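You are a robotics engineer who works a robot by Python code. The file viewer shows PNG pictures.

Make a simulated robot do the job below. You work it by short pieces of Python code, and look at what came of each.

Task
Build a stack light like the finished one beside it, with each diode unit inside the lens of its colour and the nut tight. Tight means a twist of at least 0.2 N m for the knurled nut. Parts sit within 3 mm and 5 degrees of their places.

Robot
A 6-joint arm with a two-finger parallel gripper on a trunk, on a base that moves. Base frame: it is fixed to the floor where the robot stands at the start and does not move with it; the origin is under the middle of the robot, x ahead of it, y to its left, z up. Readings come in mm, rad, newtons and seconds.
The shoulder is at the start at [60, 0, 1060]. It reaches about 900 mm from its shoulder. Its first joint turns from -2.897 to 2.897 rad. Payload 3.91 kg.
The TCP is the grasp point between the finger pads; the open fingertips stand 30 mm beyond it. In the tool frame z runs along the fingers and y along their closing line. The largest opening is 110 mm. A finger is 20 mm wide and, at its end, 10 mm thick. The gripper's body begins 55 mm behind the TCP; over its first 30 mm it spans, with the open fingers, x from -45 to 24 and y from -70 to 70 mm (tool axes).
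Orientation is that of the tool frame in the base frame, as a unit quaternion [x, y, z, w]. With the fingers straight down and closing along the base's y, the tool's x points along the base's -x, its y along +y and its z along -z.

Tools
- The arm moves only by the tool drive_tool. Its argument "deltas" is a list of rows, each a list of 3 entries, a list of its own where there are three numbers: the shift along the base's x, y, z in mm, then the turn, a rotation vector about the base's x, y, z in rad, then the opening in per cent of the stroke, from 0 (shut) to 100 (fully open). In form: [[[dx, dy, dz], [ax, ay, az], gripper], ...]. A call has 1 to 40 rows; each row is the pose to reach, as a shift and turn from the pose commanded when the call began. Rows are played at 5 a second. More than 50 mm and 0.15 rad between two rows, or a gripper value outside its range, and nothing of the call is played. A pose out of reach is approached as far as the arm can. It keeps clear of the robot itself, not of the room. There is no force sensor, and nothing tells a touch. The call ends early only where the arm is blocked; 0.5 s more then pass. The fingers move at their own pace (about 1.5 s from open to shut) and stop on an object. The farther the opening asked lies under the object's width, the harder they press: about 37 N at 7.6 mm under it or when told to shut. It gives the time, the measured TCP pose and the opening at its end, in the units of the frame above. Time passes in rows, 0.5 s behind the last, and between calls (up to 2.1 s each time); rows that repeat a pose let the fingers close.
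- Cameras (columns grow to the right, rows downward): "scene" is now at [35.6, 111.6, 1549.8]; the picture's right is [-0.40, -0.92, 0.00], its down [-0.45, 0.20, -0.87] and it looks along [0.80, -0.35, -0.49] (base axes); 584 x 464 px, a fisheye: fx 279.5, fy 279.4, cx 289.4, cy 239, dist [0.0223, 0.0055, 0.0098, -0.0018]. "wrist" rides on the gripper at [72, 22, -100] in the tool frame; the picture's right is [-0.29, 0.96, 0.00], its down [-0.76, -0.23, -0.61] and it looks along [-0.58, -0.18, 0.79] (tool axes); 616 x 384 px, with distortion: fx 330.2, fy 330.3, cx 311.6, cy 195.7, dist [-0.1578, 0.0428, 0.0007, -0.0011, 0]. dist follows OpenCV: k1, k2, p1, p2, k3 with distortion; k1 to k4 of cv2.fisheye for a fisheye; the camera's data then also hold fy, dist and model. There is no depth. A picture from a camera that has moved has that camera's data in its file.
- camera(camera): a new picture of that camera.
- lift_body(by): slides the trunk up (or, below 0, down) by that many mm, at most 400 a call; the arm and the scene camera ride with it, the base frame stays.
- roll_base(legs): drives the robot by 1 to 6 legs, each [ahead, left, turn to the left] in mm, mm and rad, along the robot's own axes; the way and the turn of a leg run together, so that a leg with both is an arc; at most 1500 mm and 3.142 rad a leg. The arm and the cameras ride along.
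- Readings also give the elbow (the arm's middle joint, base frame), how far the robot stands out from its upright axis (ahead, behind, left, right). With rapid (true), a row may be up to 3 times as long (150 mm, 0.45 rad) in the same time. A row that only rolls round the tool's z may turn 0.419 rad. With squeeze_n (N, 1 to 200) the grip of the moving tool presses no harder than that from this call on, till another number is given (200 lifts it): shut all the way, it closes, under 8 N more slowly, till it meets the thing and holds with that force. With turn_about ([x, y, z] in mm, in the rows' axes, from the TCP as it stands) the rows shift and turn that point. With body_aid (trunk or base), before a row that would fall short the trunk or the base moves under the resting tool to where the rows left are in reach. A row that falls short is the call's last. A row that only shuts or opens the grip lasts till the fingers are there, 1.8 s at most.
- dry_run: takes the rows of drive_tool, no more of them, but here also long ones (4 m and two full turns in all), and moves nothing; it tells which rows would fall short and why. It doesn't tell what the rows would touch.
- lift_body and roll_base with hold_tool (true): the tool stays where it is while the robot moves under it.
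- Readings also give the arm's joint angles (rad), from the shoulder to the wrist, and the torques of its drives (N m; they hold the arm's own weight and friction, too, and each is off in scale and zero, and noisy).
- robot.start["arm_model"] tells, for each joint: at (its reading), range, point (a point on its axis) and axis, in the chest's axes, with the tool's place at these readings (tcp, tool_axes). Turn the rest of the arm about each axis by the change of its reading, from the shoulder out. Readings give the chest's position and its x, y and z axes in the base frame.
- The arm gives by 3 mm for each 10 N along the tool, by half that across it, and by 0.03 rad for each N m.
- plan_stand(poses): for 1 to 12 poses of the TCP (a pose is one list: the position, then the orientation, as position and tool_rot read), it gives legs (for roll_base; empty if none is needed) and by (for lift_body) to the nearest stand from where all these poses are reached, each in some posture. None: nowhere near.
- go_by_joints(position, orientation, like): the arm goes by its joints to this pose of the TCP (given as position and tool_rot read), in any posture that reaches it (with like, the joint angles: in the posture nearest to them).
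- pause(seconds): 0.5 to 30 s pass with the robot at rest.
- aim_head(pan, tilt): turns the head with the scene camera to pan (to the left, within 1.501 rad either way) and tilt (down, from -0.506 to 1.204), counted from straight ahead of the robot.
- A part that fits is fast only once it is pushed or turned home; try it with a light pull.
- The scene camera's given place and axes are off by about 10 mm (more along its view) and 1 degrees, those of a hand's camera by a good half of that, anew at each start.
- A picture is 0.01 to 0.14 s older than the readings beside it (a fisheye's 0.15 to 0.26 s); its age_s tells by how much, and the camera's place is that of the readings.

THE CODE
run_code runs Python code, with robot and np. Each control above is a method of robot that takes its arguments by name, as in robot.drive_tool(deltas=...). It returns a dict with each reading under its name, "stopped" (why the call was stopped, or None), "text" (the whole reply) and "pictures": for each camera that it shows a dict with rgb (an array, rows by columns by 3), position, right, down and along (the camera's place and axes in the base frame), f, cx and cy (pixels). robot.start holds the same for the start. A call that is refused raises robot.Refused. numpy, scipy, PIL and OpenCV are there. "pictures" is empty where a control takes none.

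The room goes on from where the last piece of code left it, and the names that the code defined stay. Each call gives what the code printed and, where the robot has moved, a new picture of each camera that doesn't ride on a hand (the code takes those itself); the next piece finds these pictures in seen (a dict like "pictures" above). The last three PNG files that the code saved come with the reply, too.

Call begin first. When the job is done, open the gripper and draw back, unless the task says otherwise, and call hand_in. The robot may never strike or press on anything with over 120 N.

Request:
begin()

```text
The code runs in /workdir/runs/start0.
time_s: 0.0
position: [387.6, -88.0, 1251.5]
tool_rot: [0.001, 1.0, 0.0, 0.0]
gripper_width: 110.1
joint angles: [0.262, 0.091, 0.0, 1.299, 0.0, 1.752, -0.262]
joint torques: [0.26, -8.18, -0.09, -6.86, -0.06, 0.08, 0.01]
elbow: [62.9, -1.0, 1424.5]
trunk travel left (down, up): [-500.0, 90.0]
robot x, y, heading: [0.6, 1.0, 0.0]
stands out: [435.0, 296.0, 296.0, 296.0]
chest position: [1.2, -0.2, 1059.6]
chest axes: [[1.0, 0.0, -0.0002], [0.0, 1.0, -0.0003], [0.0002, 0.0003, 1.0]]
head pan, tilt: [-0.412, 0.51]
at 0 s; pictures: scene
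```

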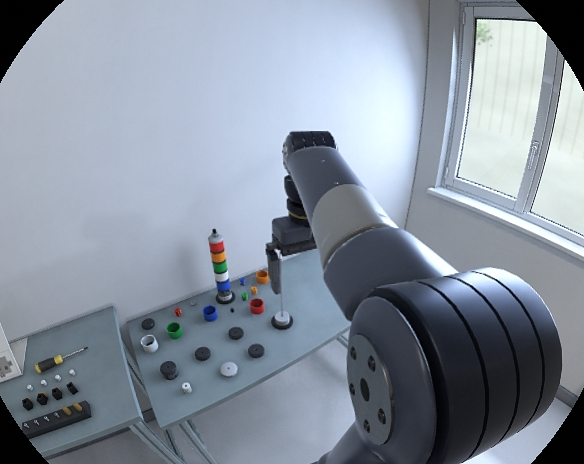

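```python
import cv2, json
from PIL import Image
print({k:(v if k!='pictures' else list(v.keys())) for k,v in robot.start.items()})
r=robot.camera(camera='wrist')
p=r['pictures']['wrist']
print({k:v for k,v in p.items() if k!='rgb'})
Image.fromarray(p['rgb']).resize((1232,768),Image.LANCZOS).save('w.png')
r=robot.camera(camera='scene')
s=r['pictures']['scene']
print({k:v for k,v in s.items() if k!='rgb'})
Image.fromarray(s['rgb'][210:440,100:360]).resize((1300,1150),Image.LANCZOS).save('s.png')
```

```text
{'stopped': None, 'text': 'time_s: 0.0\nposition: [387.6, -88.0, 1251.5]\ntool_rot: [0.001, 1.0, 0.0, 0.0]\ngripper_width: 110.1\njoint angles: [0.262, 0.091, 0.0, 1.299, 0.0, 1.752, -0.262]\njoint torques: [0.26, -8.18, -0.09, -6.86, -0.06, 0.08, 0.01]\nelbow: [62.9, -1.0, 1424.5]\ntrunk travel left (down, up): [-500.0, 90.0]\nrobot x, y, heading: [0.6, 1.0, 0.0]\nstands out: [435.0, 296.0, 296.0, 296.0]\nchest position: [1.2, -0.2, 1059.6]\nchest axes: [[1.0, 0.0, -0.0002], [0.0, 1.0, -0.0003], [0.0002, 0.0003, 1.0]]\nhead pan, tilt: [-0.412, 0.51]', 'time_s': 0.0, 'position': [387.6, -88.0, 1251.5], 'tool_rot': [0.001, 1.0, 0.0, 0.0], 'gripper_width': 110.1, 'joint angles': [0.262, 0.091, 0.0, 1.299, 0.0, 1.752, -0.262], 'joint torques': [0.26, -8.18, -0.09, -6.86, -0.06, 0.08, 0.01], 'elbow': [62.9, -1.0, 1424.5], 'trunk travel left (down, up)': [-500.0, 90.0], 'robot x, y, heading': [0.6, 1.0, 0.0], 'stands out': [435.0, 296.0, 296.0, 296.0], 'chest position': [1.2, -0.2, 1059.6], 'chest axes': [[1.0, 0.0, -0.0002], [0.0, 1.0, -0.0003], [0.0002, 0.0003, 1.0]], 'head pan, tilt': [-0.412, 0.51], 'pictures': ['scene', 'wrist'], 'arm_model': {'at': [0.26128, 0.09128, 0.0, 1.29835, 0.0, 1.75196, -0.26145], 'range': [[-2.86234, 2.86234], [-1.46608, 2.05949], [0.0, 0.0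], [0.03491, 2.6529], [-2.86234, 2.86234], [-2.00713, 2.00713], [-3.00197, 3.00197]], 'point': [[59.8, -0.3, -165.5], [59.7, -0.3, 0.2], [69.3, -2.9, 108.9], [62.9, -1.3, 365.4], [170.3, -30.0, 355.3], [387.4, -88.1, 396.5], [387.4, -88.1, 326.5]], 'axis': [[0.0002, 0.0003, -1.0], [0.2584, 0.966, 0.0004], [0.0, 0.0, 0.0], [0.2584, 0.966, 0.0004], [0.9502, -0.2542, 0.1803], [0.2584, 0.966, 0.0003], [0.0002, 0.0002, -1.0]], 'slides': [False, False, False, False, False, False, False], 'tcp': [387.4, -88.0, 191.5], 'tool_axes': [[-1.0, -0.0001, -0.0002], [-0.0001, 1.0, 0.0002], [0.0002, 0.0002, -1.0]]}}
{'position': array([ 314.7,  -65.3, 1350.5]), 'right': array([2.897e-01, 9.571e-01, 6.000e-04]), 'down': array([ 0.7603, -0.2306,  0.6073]), 'along': array([ 0.5813, -0.1755, -0.7945]), 'f': 330.2, 'cx': 311.6, 'cy': 195.7, 'fy': 330.3, 'dist': array([-0.1578,  0.0428,  0.0007, -0.0011,  0.    ]), 'model': 'radial', 'age_s': 0.027}
{'position': array([  35.6,  111.6, 1549.8]), 'right': array([-4.008e-01, -9.162e-01,  4.000e-04]), 'down': array([-0.4466,  0.1951, -0.8732]), 'along': array([ 0.7999, -0.3502, -0.4874]), 'f': 279.5, 'cx': 289.4, 'cy': 239.0, 'fy': 279.4, 'dist': array([ 0.0223,  0.0055,  0.0098, -0.0018]), 'model': 'fisheye', 'age_s': 0.188}
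at 0 s; pictures: w.png, s.png
```

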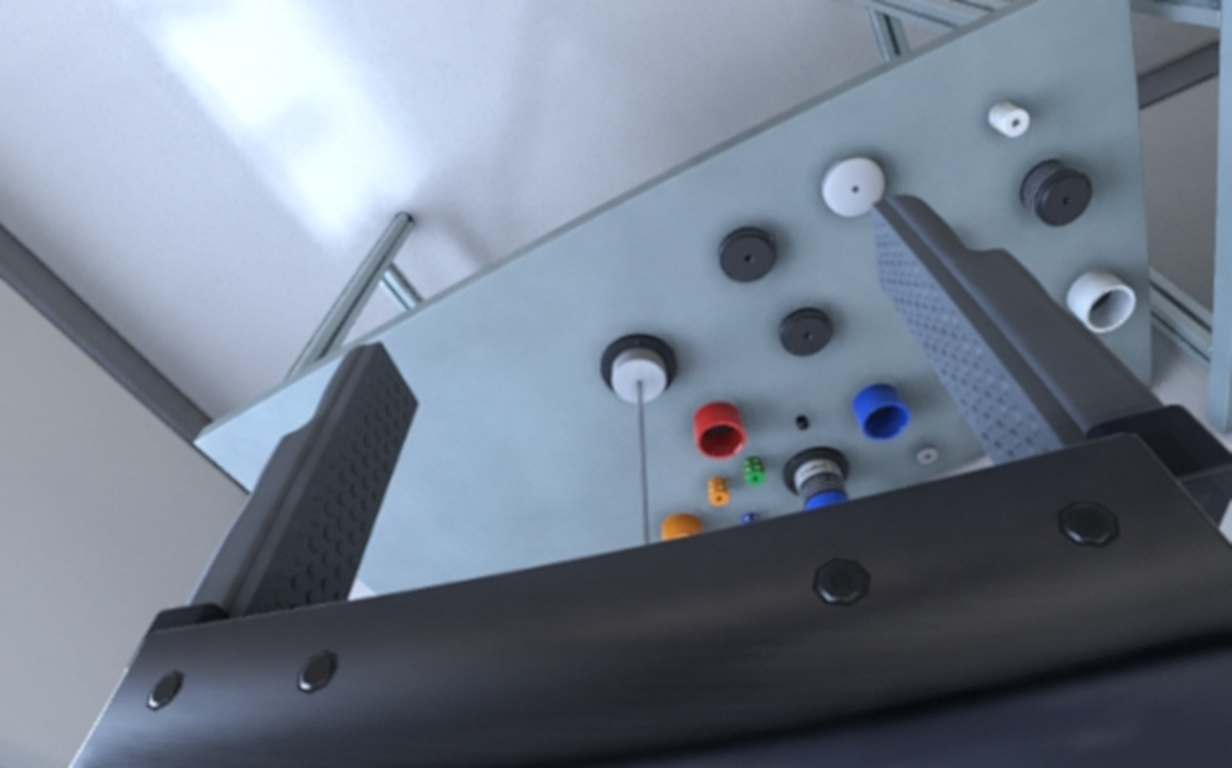

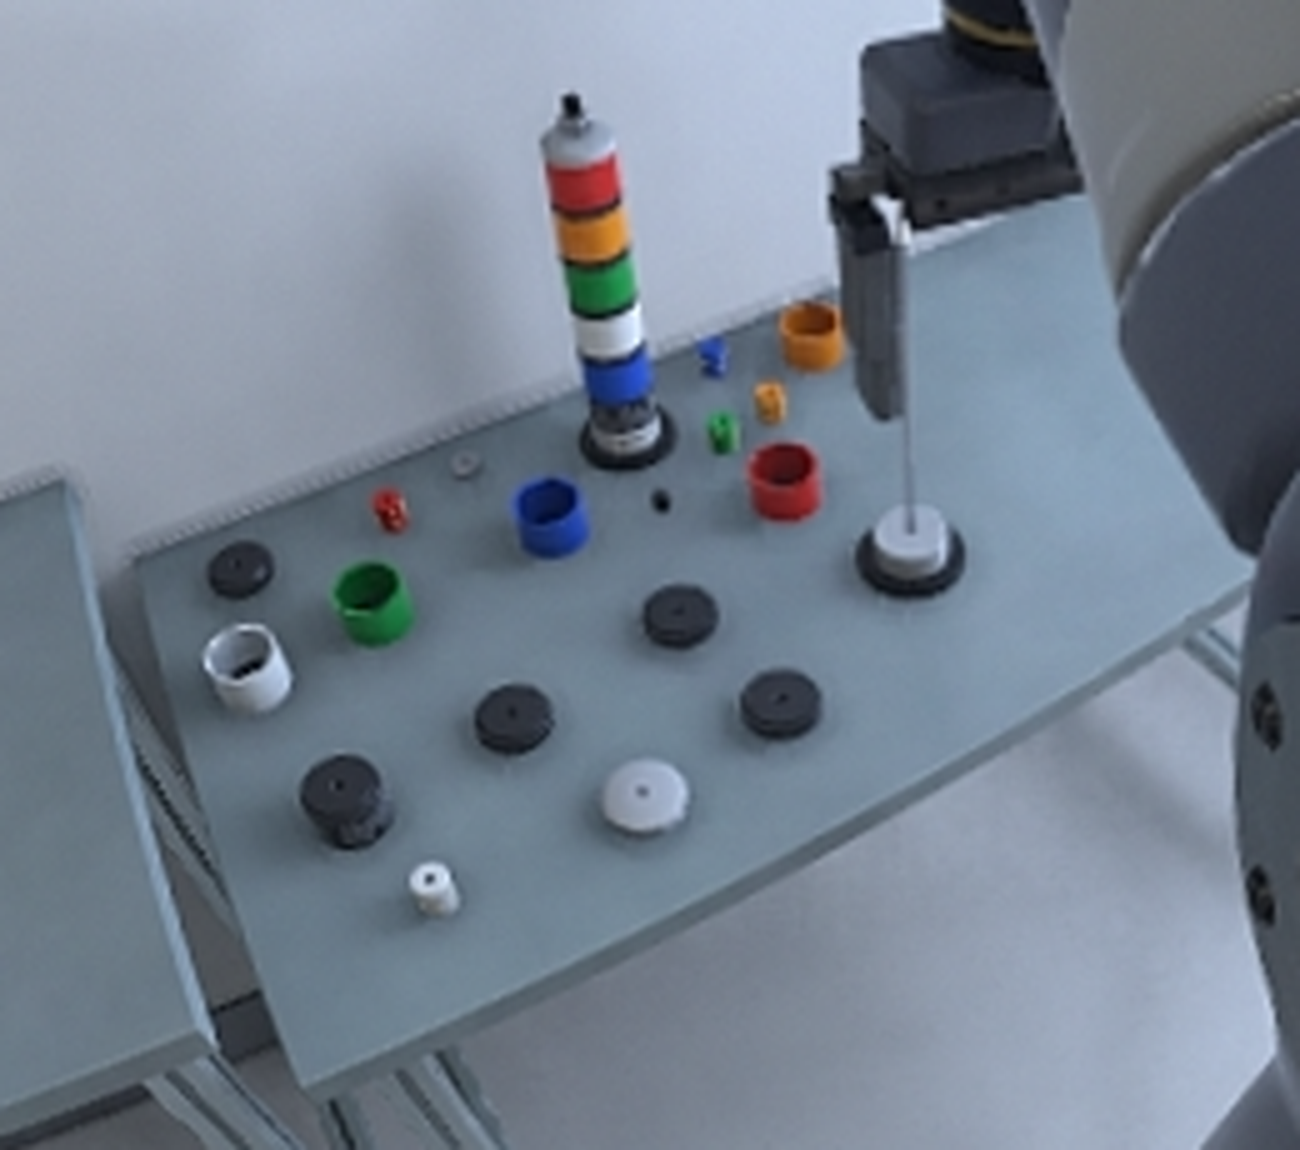

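```python
from scipy.spatial.transform import Rotation as Rot
from scipy.optimize import least_squares
np.set_printoptions(precision=2,suppress=True,linewidth=150)
def Kof(p): return np.array([[p['f'],0,p['cx']],[0,p.get('fy',p['f']),p['cy']],[0,0,1.]])
def Rof(p):
    M=np.array([p['right'],p['down'],p['along']]).T
    u,_,vt=np.linalg.svd(M); return u@vt
def undist(p,uv):
    uv=np.array(uv,float).reshape(-1,1,2)
    if p['model']=='fisheye':
        n=cv2.fisheye.undistortPoints(uv,Kof(p),np.array(p['dist'],float))
    else:
        n=cv2.undistortPointsIter(uv,Kof(p),np.array(p['dist'],float),None,None,(3,50,1e-9))
    return n.reshape(-1,2)
def ray(p,uv):
    n=undist(p,uv); d=np.c_[n,np.ones(len(n))]@Rof(p).T
    d/=np.linalg.norm(d,axis=1)[:,None]
    return d[0] if np.ndim(uv)==1 else d
def proj(p,X):
    X=np.array(X,float); one=X.ndim==1
    c=(X.reshape(-1,3)-p['position'])@Rof(p)
    x=c[:,0]/c[:,2]; y=c[:,1]/c[:,2]; d=p['dist']
    if p['model']=='fisheye':
        r=np.hypot(c[:,0],c[:,1]); th=np.arctan2(r,c[:,2]); td=th*(1+d[0]*th**2+d[1]*th**4+d[2]*th**6+d[3]*th**8)
        xd=td*c[:,0]/r; yd=td*c[:,1]/r
    else:
        r2=x*x+y*y; k=1+d[0]*r2+d[1]*r2*r2+d[4]*r2**3
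        xd=x*k+2*d[2]*x*y+d[3]*(r2+2*x*x); yd=y*k+d[2]*(r2+2*y*y)+2*d[3]*x*y
    o=np.c_[p['f']*xd+p['cx'],p.get('fy',p['f'])*yd+p['cy']]
    return o[0] if one else o
def onz(p,uv,z):
    d=ray(p,uv); t=(z-p['position'][2])/d[...,2]
    return p['position']+d*np.asarray(t)[...,None]
def tri(obs):
    A=np.zeros((3,3)); b=np.zeros(3)
    for p,uv in obs:
        d=ray(p,uv); M=np.eye(3)-np.outer(d,d); A+=M; b+=M@p['position']
    X=np.linalg.solve(A,b)
    return X,[round(float(np.linalg.norm(np.cross(X-p['position'],ray(p,uv)))),1) for p,uv in obs]
w0=p; s0=s
S=lambda x,y:(100+(x+.5)/5-.5,210+(y+.5)/5-.5)
W=lambda x,y:((x+.5)/2-.5,(y+.5)/2-.5)
for n,a,b in [('cap',(642,792),(855,188)),('d1',(781,698),(747,258)),('d2',(680,610),(807,335)),('buz',(339,785),(1065,200)),('wd',(430,878),(1015,123)),('rodbase',(912,530),(640,382)),('nut',(660,497),(802,423)),('wash',(465,463),(927,455)),('corner',(305,1085),(1110,-50))]:
    print(n,tri([(s0,S(*a)),(w0,W(*b))]))
```

```text
cap (array([569.78,  79.08, 799.52]), [9.7, 9.7])
d1 (array([605.61, -27.26, 808.65]), [9.6, 9.6])
d2 (array([711.05,  14.64, 801.6 ]), [9.7, 9.7])
buz (array([626.6 , 270.11, 809.11]), [9.5, 9.5])
wd (array([543.74, 222.26, 804.34]), [9.0, 9.0])
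rodbase (array([ 679.55, -151.24,  852.86]), [8.9, 8.9])
nut (array([843.01,  -3.66, 786.44]), [12.2, 12.2])
wash (array([957.35, 143.82, 771.57]), [11.2, 11.2])
corner (array([433.16, 319.42, 779.11]), [14.7, 14.7])
at 0 s; pictures: none, as the robot has not moved
```

```python
for n,a in dict(c_fl=(305,1085),c_bl=(135,560),fr=(1245,572),br=(1085,195),cap=(645,805),d1=(781,715),d2=(680,625),d3=(513,728),d4=(240,580),buz=(352,820),wd=(437,900),wl=(255,690),gl=(378,620),bl=(553,535),rl=(786,497),ol=(812,350),rd=(392,522),gd=(723,445),od=(771,412),bd=(714,368),nut=(660,503),wash=(465,465),base=(910,560),model=(628,440)).items():
    print(n,onz(s0,S(*a),780.))
print(onz(w0,W(197,440),780.),onz(w0,W(1040,0),780.))
r=robot.aim_head(pan=0.0,tilt=0.75)
print(r['text'])
```

```text
c_fl [445.89 329.97 780.  ]
c_bl [934.1  437.38 780.  ]
fr [ 608.52 -382.49  780.  ]
br [1144.49 -532.43  780.  ]
cap [582.49  85.13 780.  ]
d1 [622.63 -21.62 780.  ]
d2 [727.66  20.54 780.  ]
d3 [674.26 155.74 780.  ]
d4 [884.1 345.4 780. ]
buz [629.67 276.26 780.  ]
wd [552.2 229.9 780. ]
wl [764.63 336.94 780.  ]
gl [807.19 237.52 780.  ]
bl [853.45  90.7  780.  ]
rl [828.82 -94.66 780.  ]
ol [1003.66 -177.14  780.  ]
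rd [912.21 215.45 780.  ]
gd [908.5  -65.61 780.  ]
od [ 934.38 -116.05  780.  ]
bd [1012.21  -87.17  780.  ]
nut [859.24   1.46 780.  ]
wash [961.69 146.96 780.  ]
base [ 726.46 -158.95  780.  ]
model [944.21   8.02 780.  ]
[ 650.57 -716.65  780.  ] [446.74 248.87 780.  ]
time_s: 1.3
position: [387.6, -88.0, 1251.5]
tool_rot: [0.001, 1.0, 0.0, 0.0]
gripper_width: 110.1
joint angles: [0.262, 0.091, 0.0, 1.299, 0.0, 1.752, -0.262]
joint torques: [0.34, -8.26, -0.02, -6.77, -0.05, 0.04, 0.01]
elbow: [62.9, -1.0, 1424.5]
trunk travel left (down, up): [-500.0, 90.0]
robot x, y, heading: [0.6, 1.0, 0.0]
stands out: [435.0, 296.0, 296.0, 296.0]
chest position: [1.2, -0.2, 1059.6]
chest axes: [[1.0, 0.0, -0.0002], [0.0, 1.0, -0.0003], [0.0002, 0.0003, 1.0]]
head pan, tilt: [0.0, 0.752]
at 1 s; pictures: scene
```

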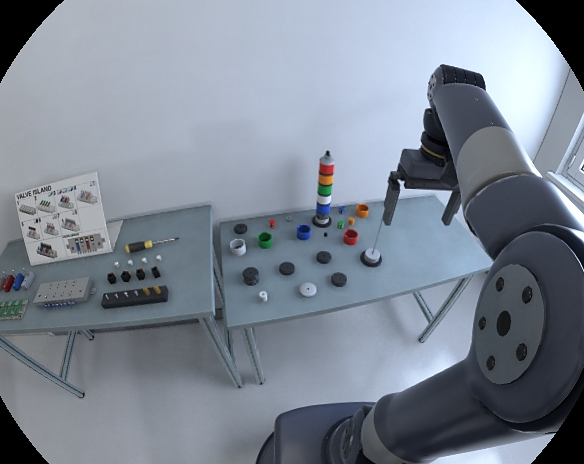

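```python
AM=robot.start['arm_model']
JI=[0,1,3,4,5,6]
Q0=np.array(AM['at']); PT=np.array(AM['point']); AX=np.array(AM['axis']); RNG=np.array(AM['range'])
def fk(q,allpts=False):
    R=np.eye(3); t=np.zeros(3); pts=[]
    for i in JI:
        pts.append(R@PT[i]+t)
        Ri=Rot.from_rotvec(AX[i]/np.linalg.norm(AX[i])*(q[i]-Q0[i])).as_matrix()
        t=t+R@(PT[i]-Ri@PT[i]); R=R@Ri
    T=np.array(AM['tool_axes']).T
    if allpts: return R@np.array(AM['tcp'])+t, R@T, np.array(pts)
    return R@np.array(AM['tcp'])+t, R@T
def chest(st):
    return np.array(st['chest position']), np.array(st['chest axes']).T
def ik(P,R,q0,cp,cR):
    Pc=cR.T@(np.array(P)-cp); Rc=cR.T@R
    def f(x):
        q=np.zeros(7); q[JI]=x; a,b=fk(q)
        return np.r_[a-Pc,200*Rot.from_matrix(b@Rc.T).as_rotvec()]
    x0=np.clip(np.array(q0)[JI],RNG[JI,0]+1e-3,RNG[JI,1]-1e-3)
    o=least_squares(f,x0,bounds=(RNG[JI,0],RNG[JI,1]))
    q=np.zeros(7); q[JI]=o.x
    return q,float(np.linalg.norm(o.fun))
def TR(head,pitch,up=True):
    # tool z heading (deg), pitch down (deg); up: camera on the upper/far side
    h=np.radians(head); p=np.radians(pitch)
    z=np.array([np.cos(p)*np.cos(h),np.cos(p)*np.sin(h),-np.sin(p)])
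    x=np.array([np.sin(p)*np.cos(h),np.sin(p)*np.sin(h),np.cos(p)])
    if not up: x=-x
    return np.array([x,np.cross(z,x),z]).T
ST=dict(r)
def upd(r):
    global ST
    ST=dict(r); return r
def pose(): return np.array(ST['position']),Rot.from_quat(ST['tool_rot']).as_matrix()
sc=seen['scene']
for n,uv,xy in [('model',(327,151),(944,8))]:
    d=ray(sc,uv); t=np.linalg.norm(np.array(xy)-sc['position'][:2])/np.linalg.norm(d[:2]); print(sc['position']+t*d)
print(list(r.keys()))
print(robot.dry_run(deltas=[[[10,0,0],[0,0,0],100]]))
Image.fromarray(sc['rgb'][130:330,215:475]).resize((1300,1000),Image.LANCZOS).save('s.png')
```

```text
[ 945.83   19.96 1101.04]
['stopped', 'text', 'time_s', 'position', 'tool_rot', 'gripper_width', 'joint angles', 'joint torques', 'elbow', 'trunk travel left (down, up)', 'robot x, y, heading', 'stands out', 'chest position', 'chest axes', 'head pan, tilt', 'pictures']
{'stopped': None, 'text': 'every row is in reach', 'every row is in reach': '', 'pictures': {}}
at 1 s; pictures: scene, s.png
```

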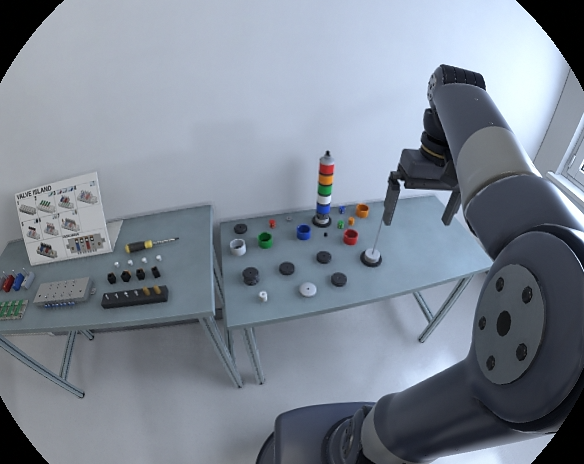

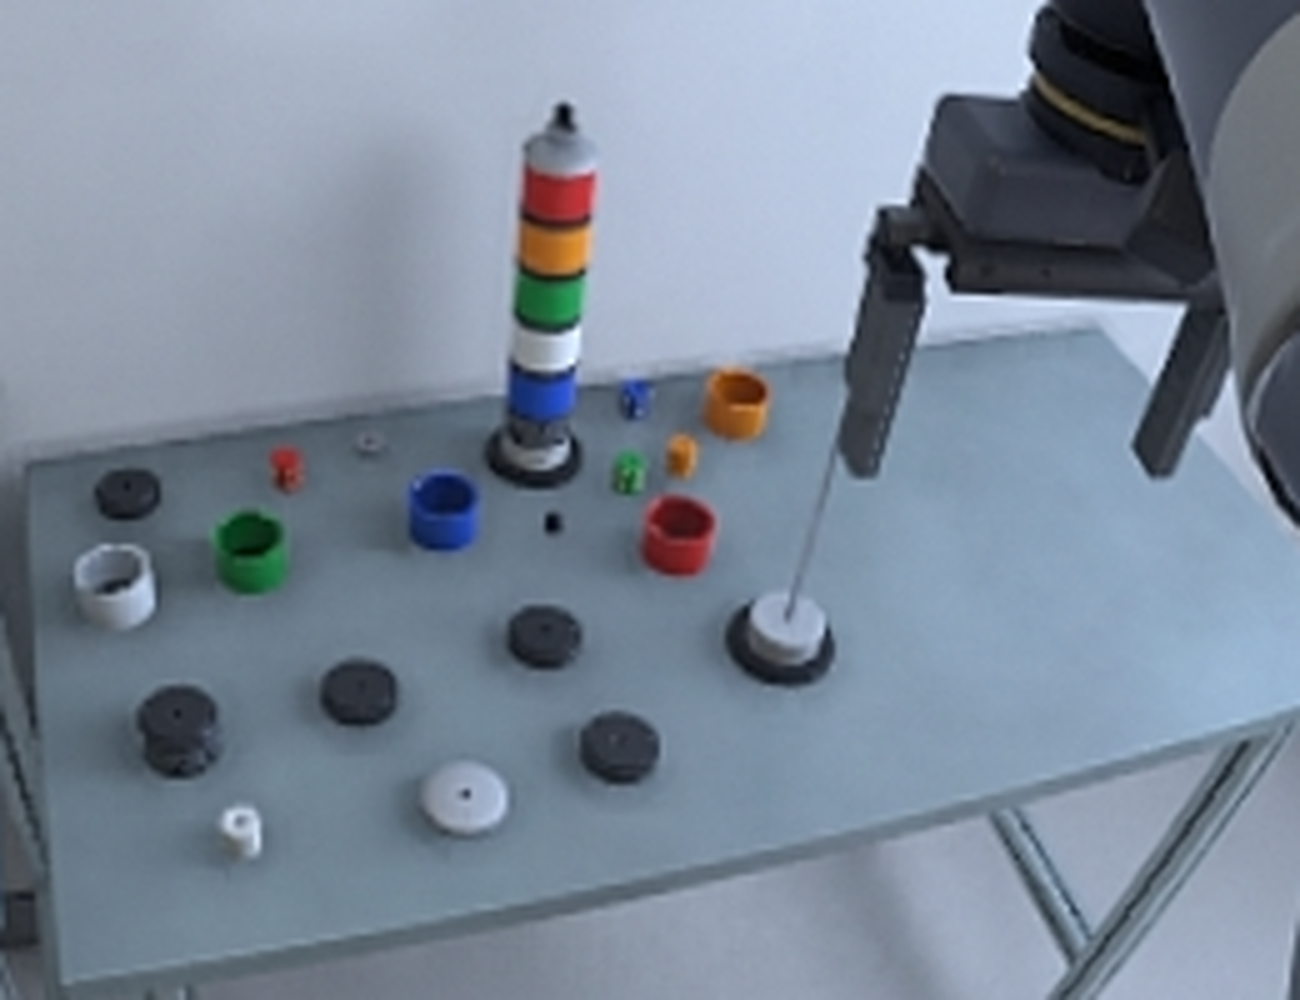

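```python
def brief(r=None):
    r=r or ST
    print('t',r['time_s'],'pos',r['position'],'q',r['tool_rot'],'w',r['gripper_width'],'stop',r['stopped'])
    print('  J',r['joint angles'],'tau',r['joint torques'],'base',r['robot x, y, heading'],'chest',r['chest position'])
GRIP=100.
def rows_to(dp,dr,g,step=30.,astep=0.1,n=None):
    n=n or max(1,int(np.ceil(max(np.linalg.norm(dp)/step,np.linalg.norm(dr)/astep))))
    return [[list(map(float,dp*(k+1)/n)),list(map(float,dr*(k+1)/n)),float(g)] for k in range(n)]
def goto(P=None,R=None,step=30.,astep=0.1,check=True,**kw):
    for _ in range(6):
        p0,R0=pose()
        P_=p0 if P is None else np.array(P,float); R_=R0 if R is None else R
        dp=P_-p0; dr=Rot.from_matrix(R_@R0.T).as_rotvec()
        rows=rows_to(dp,dr,GRIP,step,astep)
        if check:
            t=robot.dry_run(deltas=rows[:40])['text']
            if 'every row is in reach' not in t: raise RuntimeError(t)
        r=upd(robot.drive_tool(deltas=rows[:40],**kw))
        if r['stopped']: print('STOPPED',r['stopped']); raise RuntimeError(r['text'])
        if len(rows)<=40: break
    return r
def rel(dp,dr=(0,0,0),step=30.,astep=0.1,n=None,**kw):
    r=upd(robot.drive_tool(deltas=rows_to(np.array(dp,float),np.array(dr,float),GRIP,step,astep,n),**kw))
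    if r['stopped']: print('STOPPED',r['stopped'])
    return r
SH=[]
def shot(name=None,scale=2):
    r=robot.camera(camera='wrist'); p=dict(r['pictures']['wrist'])
    if 'position' in r: upd(r)
    p['P'],p['R']=pose(); p['w']=ST['gripper_width']; p['q']=ST['joint angles']; p['id']=len(SH); SH.append(p)
    if name: Image.fromarray(p['rgb']).resize((616*scale,384*scale),Image.LANCZOS).save(name)
    return p
r=upd(robot.roll_base(legs=[[0,0,0.217],[130,-100,0]]))
brief()
p=shot('w.png')
print(robot.camera(camera='wrist').keys())
```

```text
t 3.7 pos [547.4, -74.1, 1251.0] q [-0.108, 0.994, 0.001, 0.0] w 110.1 stop None
  J [0.262, 0.091, 0.0, 1.299, 0.0, 1.752, -0.262] tau [0.22, -8.06, -0.36, -7.09, -0.08, 0.07, -0.01] base [149.2, -74.8, 0.213] chest [149.7, -71.1, 1060.4]
dict_keys(['stopped', 'text', 'taken', 'pictures'])
at 4 s; pictures: scene, w.png
```

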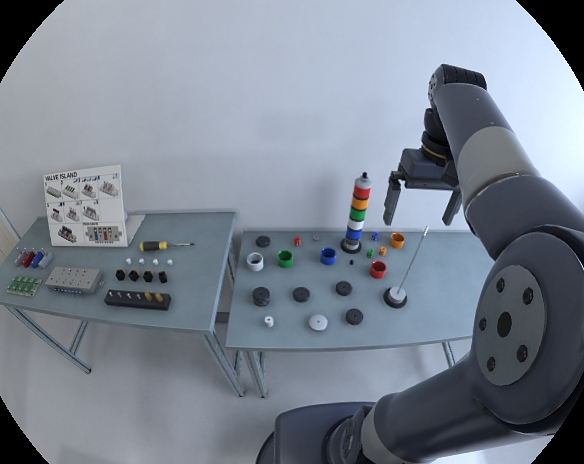

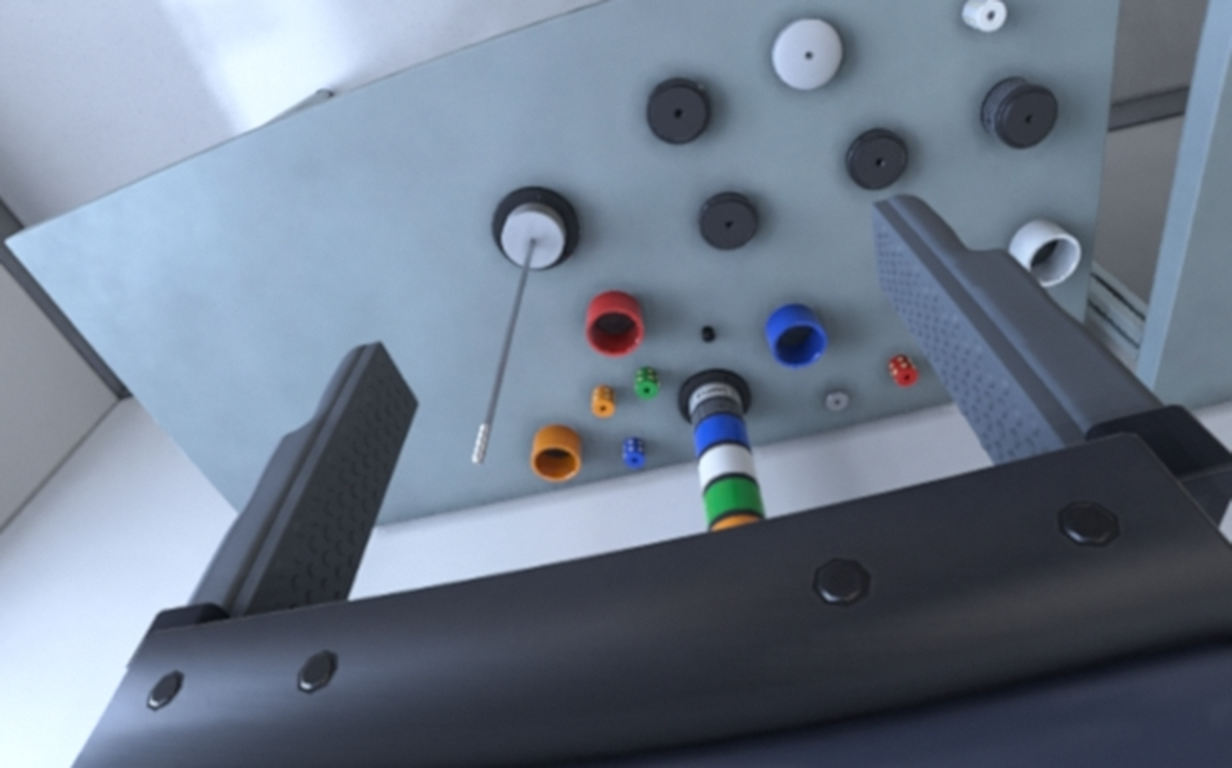

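```python
views=[((600,60,1230),12,90),((640,60,1200),-35,95),((640,-60,1220),60,95),((620,-200,1230),100,90),((680,150,1200),-80,90),((560,100,1100),0,100),((560,120,1030),-30,100),((540,30,1050),40,100)]
ims=[]
for P,h,pt in views:
    if P[2]<1150 and pose()[0][2]>1150: goto((560,100,1200))
    goto(P,TR(h,pt,False))
    robot.pause(seconds=0.5); p=shot(); ims.append(p['rgb']); print(p['id'],ST['position'],ST['joint angles'])
Image.fromarray(np.vstack([np.hstack(ims[0:2]),np.hstack(ims[2:4])])).save('a.png')
Image.fromarray(np.vstack([np.hstack(ims[4:6]),np.hstack(ims[6:8])])).save('b.png')
```

```text
1 [599.5, 60.8, 1228.6] [-0.084, 0.281, 0.0, 1.154, -0.007, 1.714, 0.093]
2 [639.1, 59.4, 1201.5] [-0.021, 0.414, 0.0, 1.063, 0.066, 1.714, 0.853]
3 [639.3, -60.8, 1219.6] [0.188, 0.37, 0.0, 1.07, -0.073, 1.749, -1.031]
4 [621.1, -199.1, 1231.8] [0.541, 0.36, 0.0, 1.045, -0.005, 1.735, -2.073]
Traceback (most recent call last):
  File "code6", line 6, in <module>
    goto(P,TR(h,pt,False))
    ~~~~^^^^^^^^^^^^^^^^^^
  File "code5", line 18, in goto
    if 'every row is in reach' not in t: raise RuntimeError(t)
                                         ^^^^^^^^^^^^^^^^^^^^^
RuntimeError: would fall short: row 14, 15, 16, 17, 18, 19, 20, 21, 22, 23, 24, 25, 26, 27, 28, 29, 30, 31, 32 (row 14: joint 6 at its end (1 is at the shoulder); short by 10.0 mm and 0.105 rad; another posture of the arm reaches the last pose; with body_aid the robot looks for a place from which the rows are in reach)
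at 16 s; pictures: scene
```

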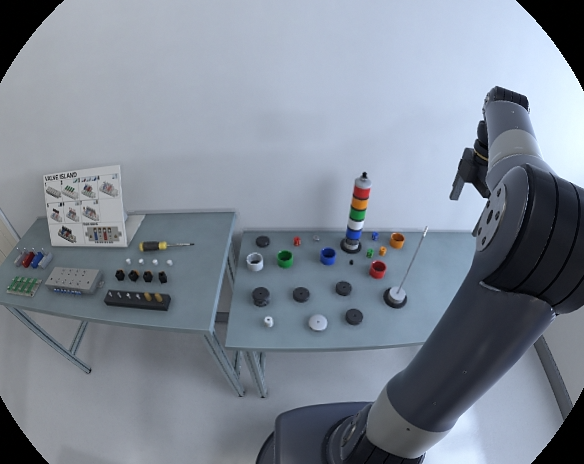

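```python
goto((620,0,1220),TR(10,90,False))
for P,h,pt in views[4:]:
    if P[2]<1150 and pose()[0][2]>1150: goto((560,100,1200),TR(0,90,False))
    goto(P,TR(h,pt,False))
    robot.pause(seconds=0.5); p=shot(); ims.append(p['rgb']); print(p['id'],ST['position'],ST['joint angles'])
Image.fromarray(np.vstack([np.hstack(ims[0:2]),np.hstack(ims[2:4])])).save('a.png')
Image.fromarray(np.vstack([np.hstack(ims[4:6]),np.hstack(ims[6:8])])).save('b.png')
```

```text
5 [679.2, 151.3, 1201.1] [-0.204, 0.59, 0.0, 0.813, -0.003, 1.735, 1.813]
6 [560.3, 99.8, 1099.3] [-0.171, 0.358, 0.0, 1.457, 0.066, 1.491, 0.375]
7 [560.7, 120.9, 1029.3] [-0.182, 0.426, 0.0, 1.588, 0.147, 1.23, 0.866]
8 [539.7, 30.5, 1051.4] [-0.084, 0.304, 0.0, 1.681, -0.068, 1.325, -0.377]
at 34 s; pictures: scene, a.png, b.png
```

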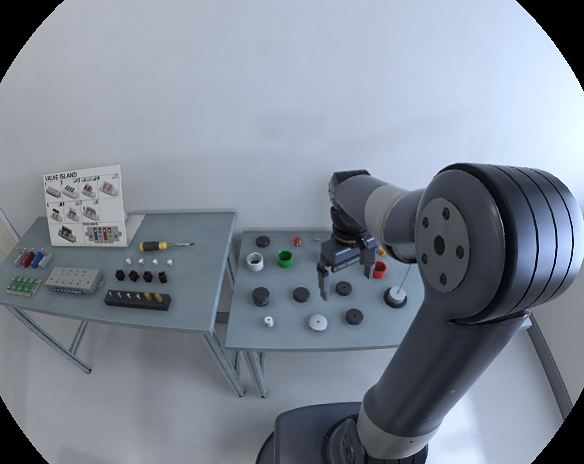

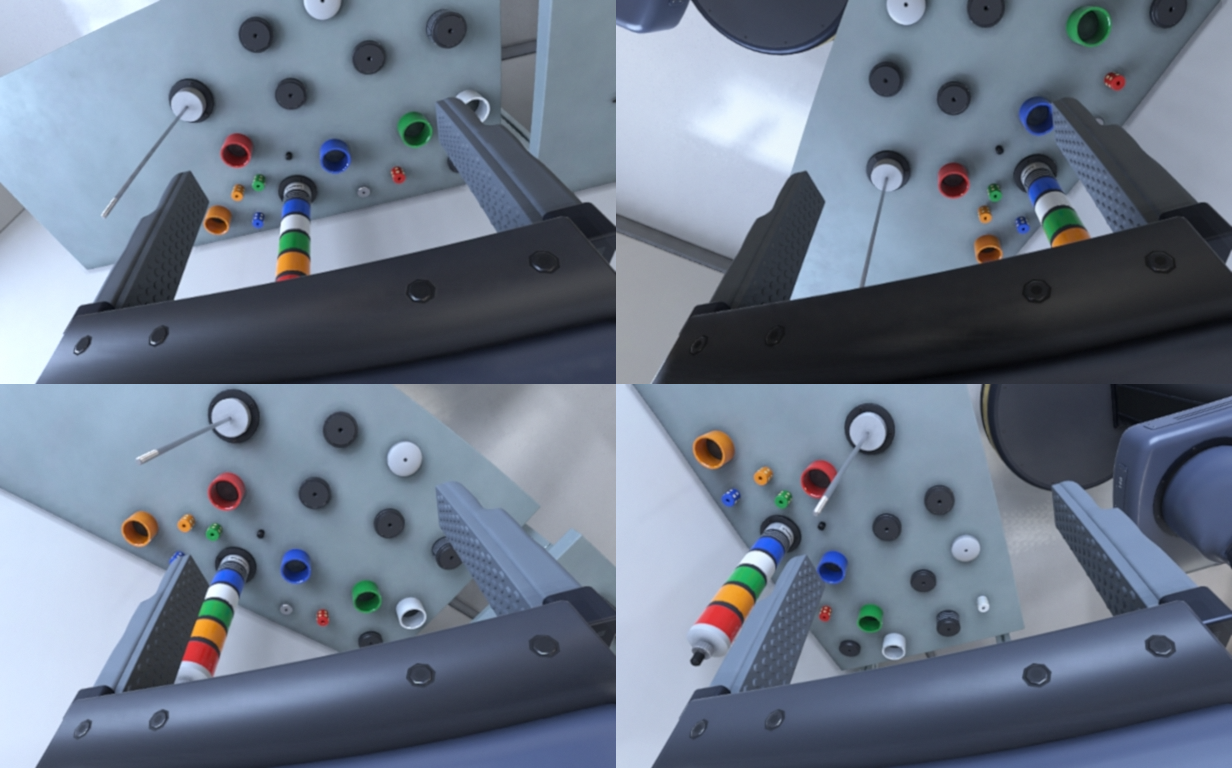

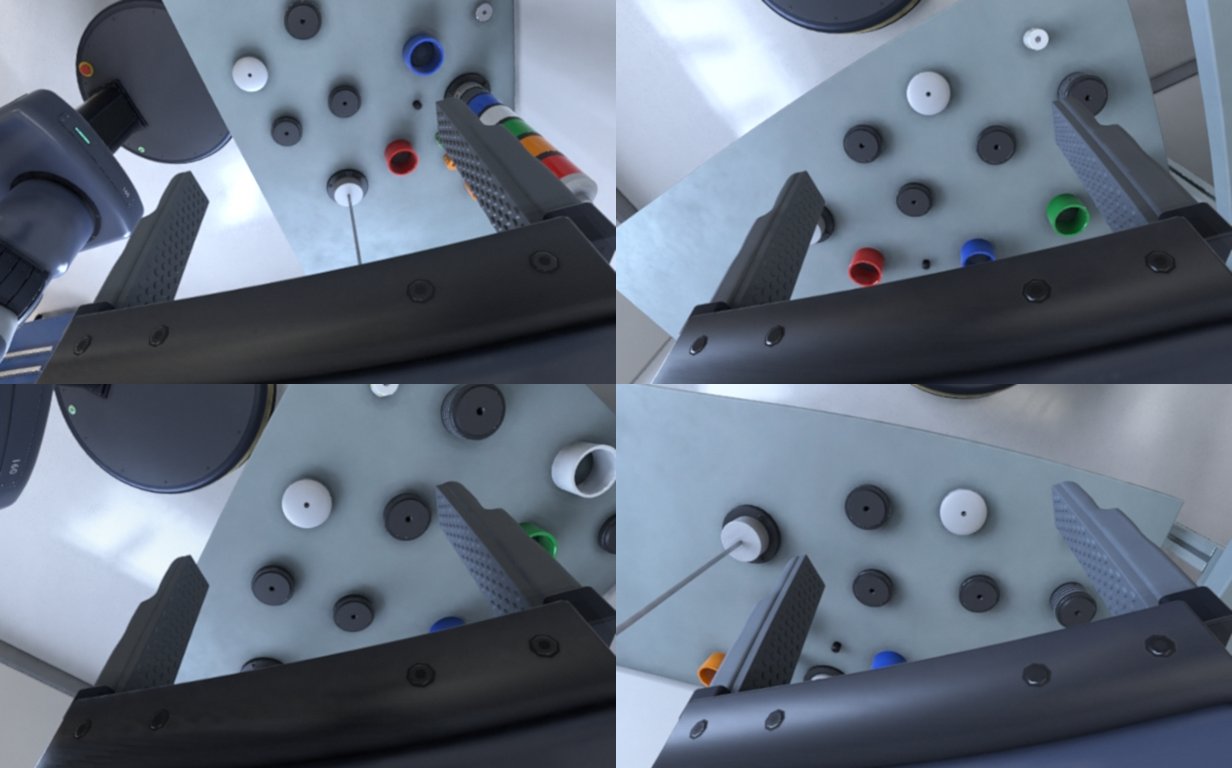

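```python
views=[((580,110,930),20,95),((620,130,900),-50,92),((600,130,920),75,92),((630,230,910),12,90),((680,90,900),12,90),((660,120,930),-100,90)]
ims=[]
for P,h,pt in views:
    goto(P,TR(h,pt,False))
    robot.pause(seconds=0.5); p=shot(); ims.append(p['rgb']); print(p['id'],ST['position'],ST['joint angles'])
Image.fromarray(np.vstack([np.hstack(ims[0:2]),np.hstack(ims[2:4]),np.hstack(ims[4:6])])).save('a.png')
```

```text
9 [579.0, 108.5, 930.0] [-0.204, 0.62, 0.0, 1.646, 0.007, 0.967, 0.065]
10 [622.2, 129.8, 899.4] [-0.201, 0.737, 0.0, 1.553, 0.037, 0.859, 1.269]
11 [600.7, 130.0, 920.8] [-0.244, 0.665, 0.0, 1.602, -0.028, 0.901, -0.831]
12 [629.2, 230.9, 909.0] [-0.389, 0.829, 0.0, 1.335, -0.007, 0.981, 0.396]
13 [681.2, 90.3, 901.0] [-0.087, 0.81, 0.0, 1.407, 0.003, 0.92, 0.089]
14 [657.9, 119.2, 929.4] [-0.161, 0.738, 0.0, 1.429, 0.0, 0.976, 2.122]
at 55 s; pictures: scene, a.png
```

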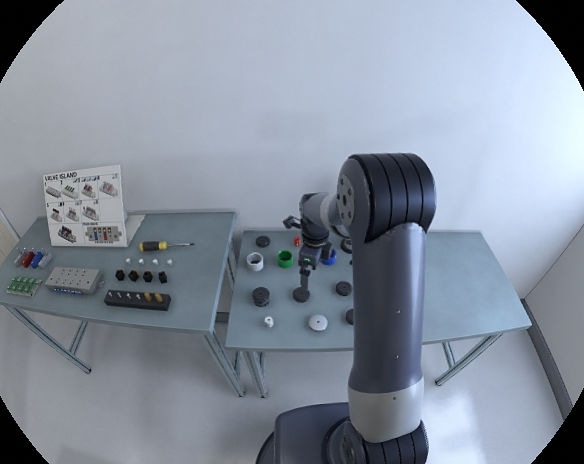

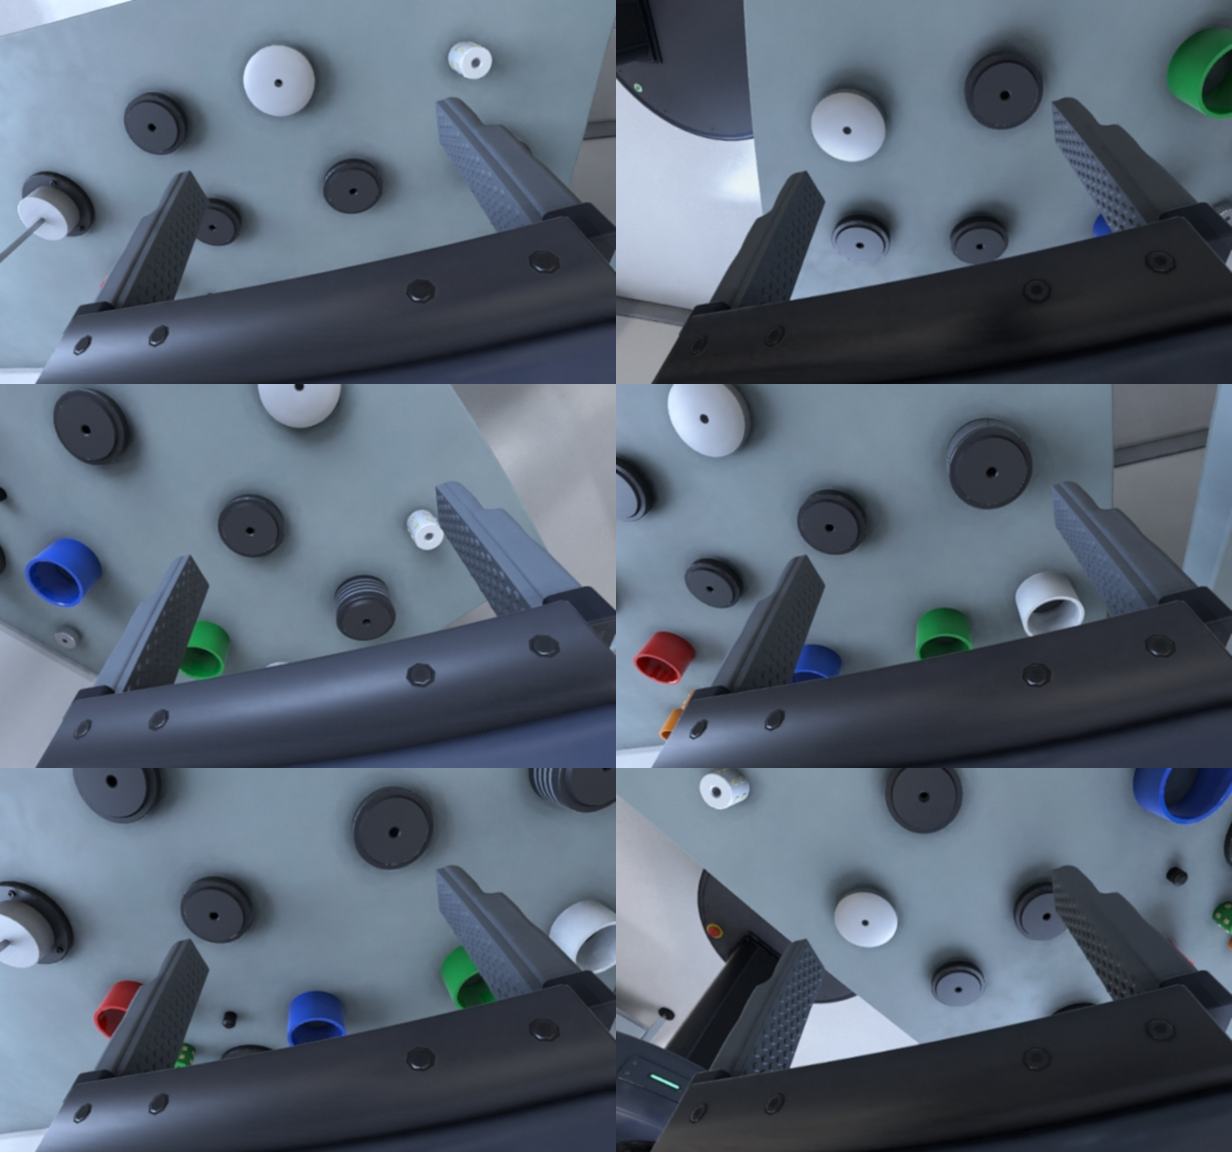

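```python
man={1:dict(d1=(255,35),d2=(290,94),d3=(369,58),buz=(450,30),cap=(322,3)),
2:dict(d1=(269,80),d2=(338,99),d3=(370,9),cap=(289,7)),
3:dict(d1=(340,45),d2=(314,110),d3=(389,140),cap=(405,76)),
4:dict(d1=(324,117),d2=(271,144),d3=(307,197),cap=(350,165),buz=(333,243)),
5:dict(d1=(287,133),d2=(344,103),d3=(302,22),cap=(250,75)),
6:dict(d1=(246,145),d2=(298,200),d3=(381,145),cap=(312,94),wd=(422,40),buz=(472,97)),
7:dict(d1=(272,205),d2=(353,233),d3=(408,135),cap=(306,121),buz=(480,27)),
8:dict(d1=(251,124),d2=(256,207),d3=(364,212),cap=(347,129),buz=(459,228)),
9:dict(d1=(151,127),d2=(216,222),d3=(352,191),cap=(278,83),wd=(476,62)),
10:dict(d1=(243,245),d2=(363,246),d3=(388,95),cap=(231,130)),
11:dict(d2=(85,45),d3=(250,146),wd=(428,152),buz=(366,237)),
12:dict(d2=(93,205),d3=(213,143),cap=(88,34),buz=(375,88)),
13:dict(d1=(111,13),d2=(213,147),d3=(394,64)),
14:dict(d1=(342,221),d2=(430,148),d3=(307,29),cap=(249,154),wd=(100,24))}
def gray(p): return cv2.cvtColor(p['rgb'],cv2.COLOR_RGB2GRAY).astype(np.float32)
def blob(p,uv,rad):
    g=gray(p); u,v=uv
    for it in range(4):
        yy,xx=np.mgrid[0:g.shape[0],0:g.shape[1]]; d=np.hypot(xx-u,yy-v)
        bg=np.median(g[(d>rad*1.5)&(d<rad*2.1)]); m=d<rad*1.5
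        w=np.clip(bg-g[m],0,None); w=np.clip(w/w.max(),0.25,0.6)-0.25
        u=(xx[m]*w).sum()/w.sum(); v=(yy[m]*w).sum()/w.sum()
    return np.array([u,v])
X0={}
for n in ['d1','d2','d3','cap','buz','wd']:
    X0[n],e=tri([(SH[i],man[i][n]) for i in man if n in man[i]]); print(n,X0[n],e)
OBS=[]
for i in man:
    for n,uv in man[i].items():
        rad=3.2*330/np.linalg.norm(X0[n]-SH[i]['position'])+0.5
        if uv[1]>6: OBS.append((i,n,blob(SH[i],uv,rad)))
CT0=np.array([72,22,-100.])
print([ (SH[i]['R'].T@(SH[i]['position']-SH[i]['P'])).round(1) for i in (1,5,9)])
CR0=Rot.from_matrix([SH[i]['R'].T@Rof(SH[i]) for i in man]).mean().as_matrix()
CT0=np.mean([SH[i]['R'].T@(SH[i]['position']-SH[i]['P']) for i in man],0)
print(CR0,CT0)
def cam(p,he,dp=None,intr=None):
    c=dict(p); P=p['position']-Rof(p)@CR0.T@CT0; R=Rof(p)@CR0.T
    if dp is not None: P=P+dp[:3]; R=Rot.from_rotvec(dp[3:]).as_matrix()@R
    Rc=R@Rot.from_rotvec(he[3:6]).as_matrix()@CR0
    c['position']=P+R@(CT0+he[:3]); c['right'],c['down'],c['along']=Rc.T
    if intr is not None: c['f']=p['f']*(1+intr[0]); c['fy']=p['fy']*(1+intr[0]); c['cx']=p['cx']+intr[1]; c['cy']=p['cy']+intr[2]
    return c
def BA(OBS,X0,sp=0.6,sr=0.002,useint=False,spx=0.3):
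    names=list(X0); ids=sorted({o[0] for o in OBS})
    def unpack(x): return x[:6],x[6:9],dict(zip(names,x[9:9+3*len(names)].reshape(-1,3))),dict(zip(ids,x[9+3*len(names):].reshape(-1,6)))
    def f(x):
        he,it,X,D=unpack(x); res=[]
        for i in ids:
            c=cam(SH[i],he,D[i],it); o=[k for k in OBS if k[0]==i]
            res.append(((proj(c,np.array([X[k[1]] for k in o]))-np.array([k[2] for k in o]))/spx).ravel())
        for i in ids: res.append(D[i]/np.r_[[sp]*3,[sr]*3])
        res.append(he/np.r_[[8]*3,[0.02]*3]); res.append(it/(np.array([0.01,3,3]) if useint else 1e-5))
        return np.concatenate(res)
    x0=np.r_[np.zeros(9),np.ravel([X0[n] for n in names]),np.zeros(6*len(ids))]
    o=least_squares(f,x0,loss='soft_l1',x_scale='jac')
    cov=np.linalg.inv(o.jac.T@o.jac); he,it,X,D=unpack(o.x)
    print('he',he[:3],he[3:]*1000,'sd',np.sqrt(np.diag(cov))[:3],np.sqrt(np.diag(cov))[3:6]*1000,'intr',it*[100,1,1],'cost',o.cost)
    print('px rms',np.sqrt(np.mean(o.fun[:2*len(OBS)]**2))*spx, 'pose rms',np.sqrt(np.mean(np.array(list(D.values()))**2,0))*[1,1,1,1e3,1e3,1e3])
    return he,it,X,D
he,it,X1,D=BA(OBS,X0); print(X1)
he2,it2,X2,D2=BA(OBS,X0,useint=True); print(X2)
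```

```text
d1 [617.17 -30.99 777.06] [1.6, 2.7, 1.5, 1.0, 1.3, 2.4, 0.7, 1.5, 0.8, 0.9, 1.7, 2.0]
d2 [721.77  12.61 776.58] [2.8, 1.3, 2.4, 1.3, 1.5, 3.2, 0.7, 2.7, 5.6, 1.1, 1.7, 3.2, 2.2, 1.6]
d3 [669.82 148.13 775.64] [1.4, 2.7, 2.2, 2.7, 1.5, 3.7, 0.6, 2.0, 0.2, 1.0, 1.9, 1.3, 1.1, 2.1]
cap [576.24  78.11 775.69] [3.2, 4.6, 1.2, 1.1, 1.6, 1.7, 1.2, 1.0, 1.0, 0.3, 0.6, 2.7]
buz [627.95 272.67 795.03] [2.2, 2.2, 2.0, 0.9, 2.5, 2.5, 0.9]
wd [545.07 225.23 789.9 ] [0.9, 1.4, 1.0, 1.0]
[array([ 73.8,  22.6, -98.7]), array([ 71.7,  22.8, -98.6]), array([  72.3,   23.1, -100. ])]
[[-0.29 -0.76 -0.58]
 [ 0.96 -0.23 -0.18]
 [-0.   -0.61  0.79]] [ 72.21  22.44 -99.05]
he [-0.22 -0.91  0.69] [-7.3  -1.09  4.  ] sd [0.73 0.66 3.62] [1.67 1.49 3.13] intr [ 0. -0. -0.] cost 14.727319415026537
px rms 0.08899834526967369 pose rms [0.45 0.44 0.19 0.92 0.88 0.6 ]
{'d1': array([616.9 , -30.  , 776.51]), 'd2': array([721.75,  12.57, 776.49]), 'd3': array([669.99, 148.6 , 776.58]), 'cap': array([575.75,  79.9 , 776.14]), 'buz': array([628.29, 272.32, 797.48]), 'wd': array([545.91, 225.54, 788.7 ])}
he [-0.19 -0.81  1.19] [-7.8   0.57  3.98] sd [0.86 0.79 3.88] [2.82 3.69 3.51] intr [-0.04  0.05 -0.72] cost 14.604792452671925
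px rms 0.08965496857424755 pose rms [0.45 0.43 0.18 0.9  0.88 0.63]
{'d1': array([616.88, -30.07, 776.11]), 'd2': array([721.79,  12.54, 776.1 ]), 'd3': array([670.01, 148.66, 776.14]), 'cap': array([575.69,  79.91, 775.72]), 'buz': array([628.28, 272.46, 797.05]), 'wd': array([545.84, 225.66, 788.27])}
at 55 s; pictures: none, as the robot has not moved
```

```python
HE=he.copy()
def C(p): return cam(p,HE)
goto((660,120,1000),TR(-20,90,False))
ims=[]
for P,h,pt in [((800,70,1090),-15,55),((820,65,990),-15,55),((810,70,880),-15,60)]:
    goto(P,TR(h,pt,False)); robot.pause(seconds=0.5); p=shot(f'w{len(ims)}.png'); ims.append(p['rgb']); print(p['id'],ST['position'],ST['joint angles'])
```

```text
15 [800.0, 69.6, 1090.0] [-0.103, 0.614, 0.0, 1.215, -0.429, 0.827, 0.791]
16 [821.6, 66.7, 989.0] [-0.086, 0.785, 0.0, 1.26, -0.546, 0.634, 0.932]
17 [809.0, 69.3, 883.1] [-0.08, 0.955, 0.0, 1.29, -0.567, 0.513, 1.005]
at 65 s; pictures: scene, w0.png, w1.png, w2.png
```

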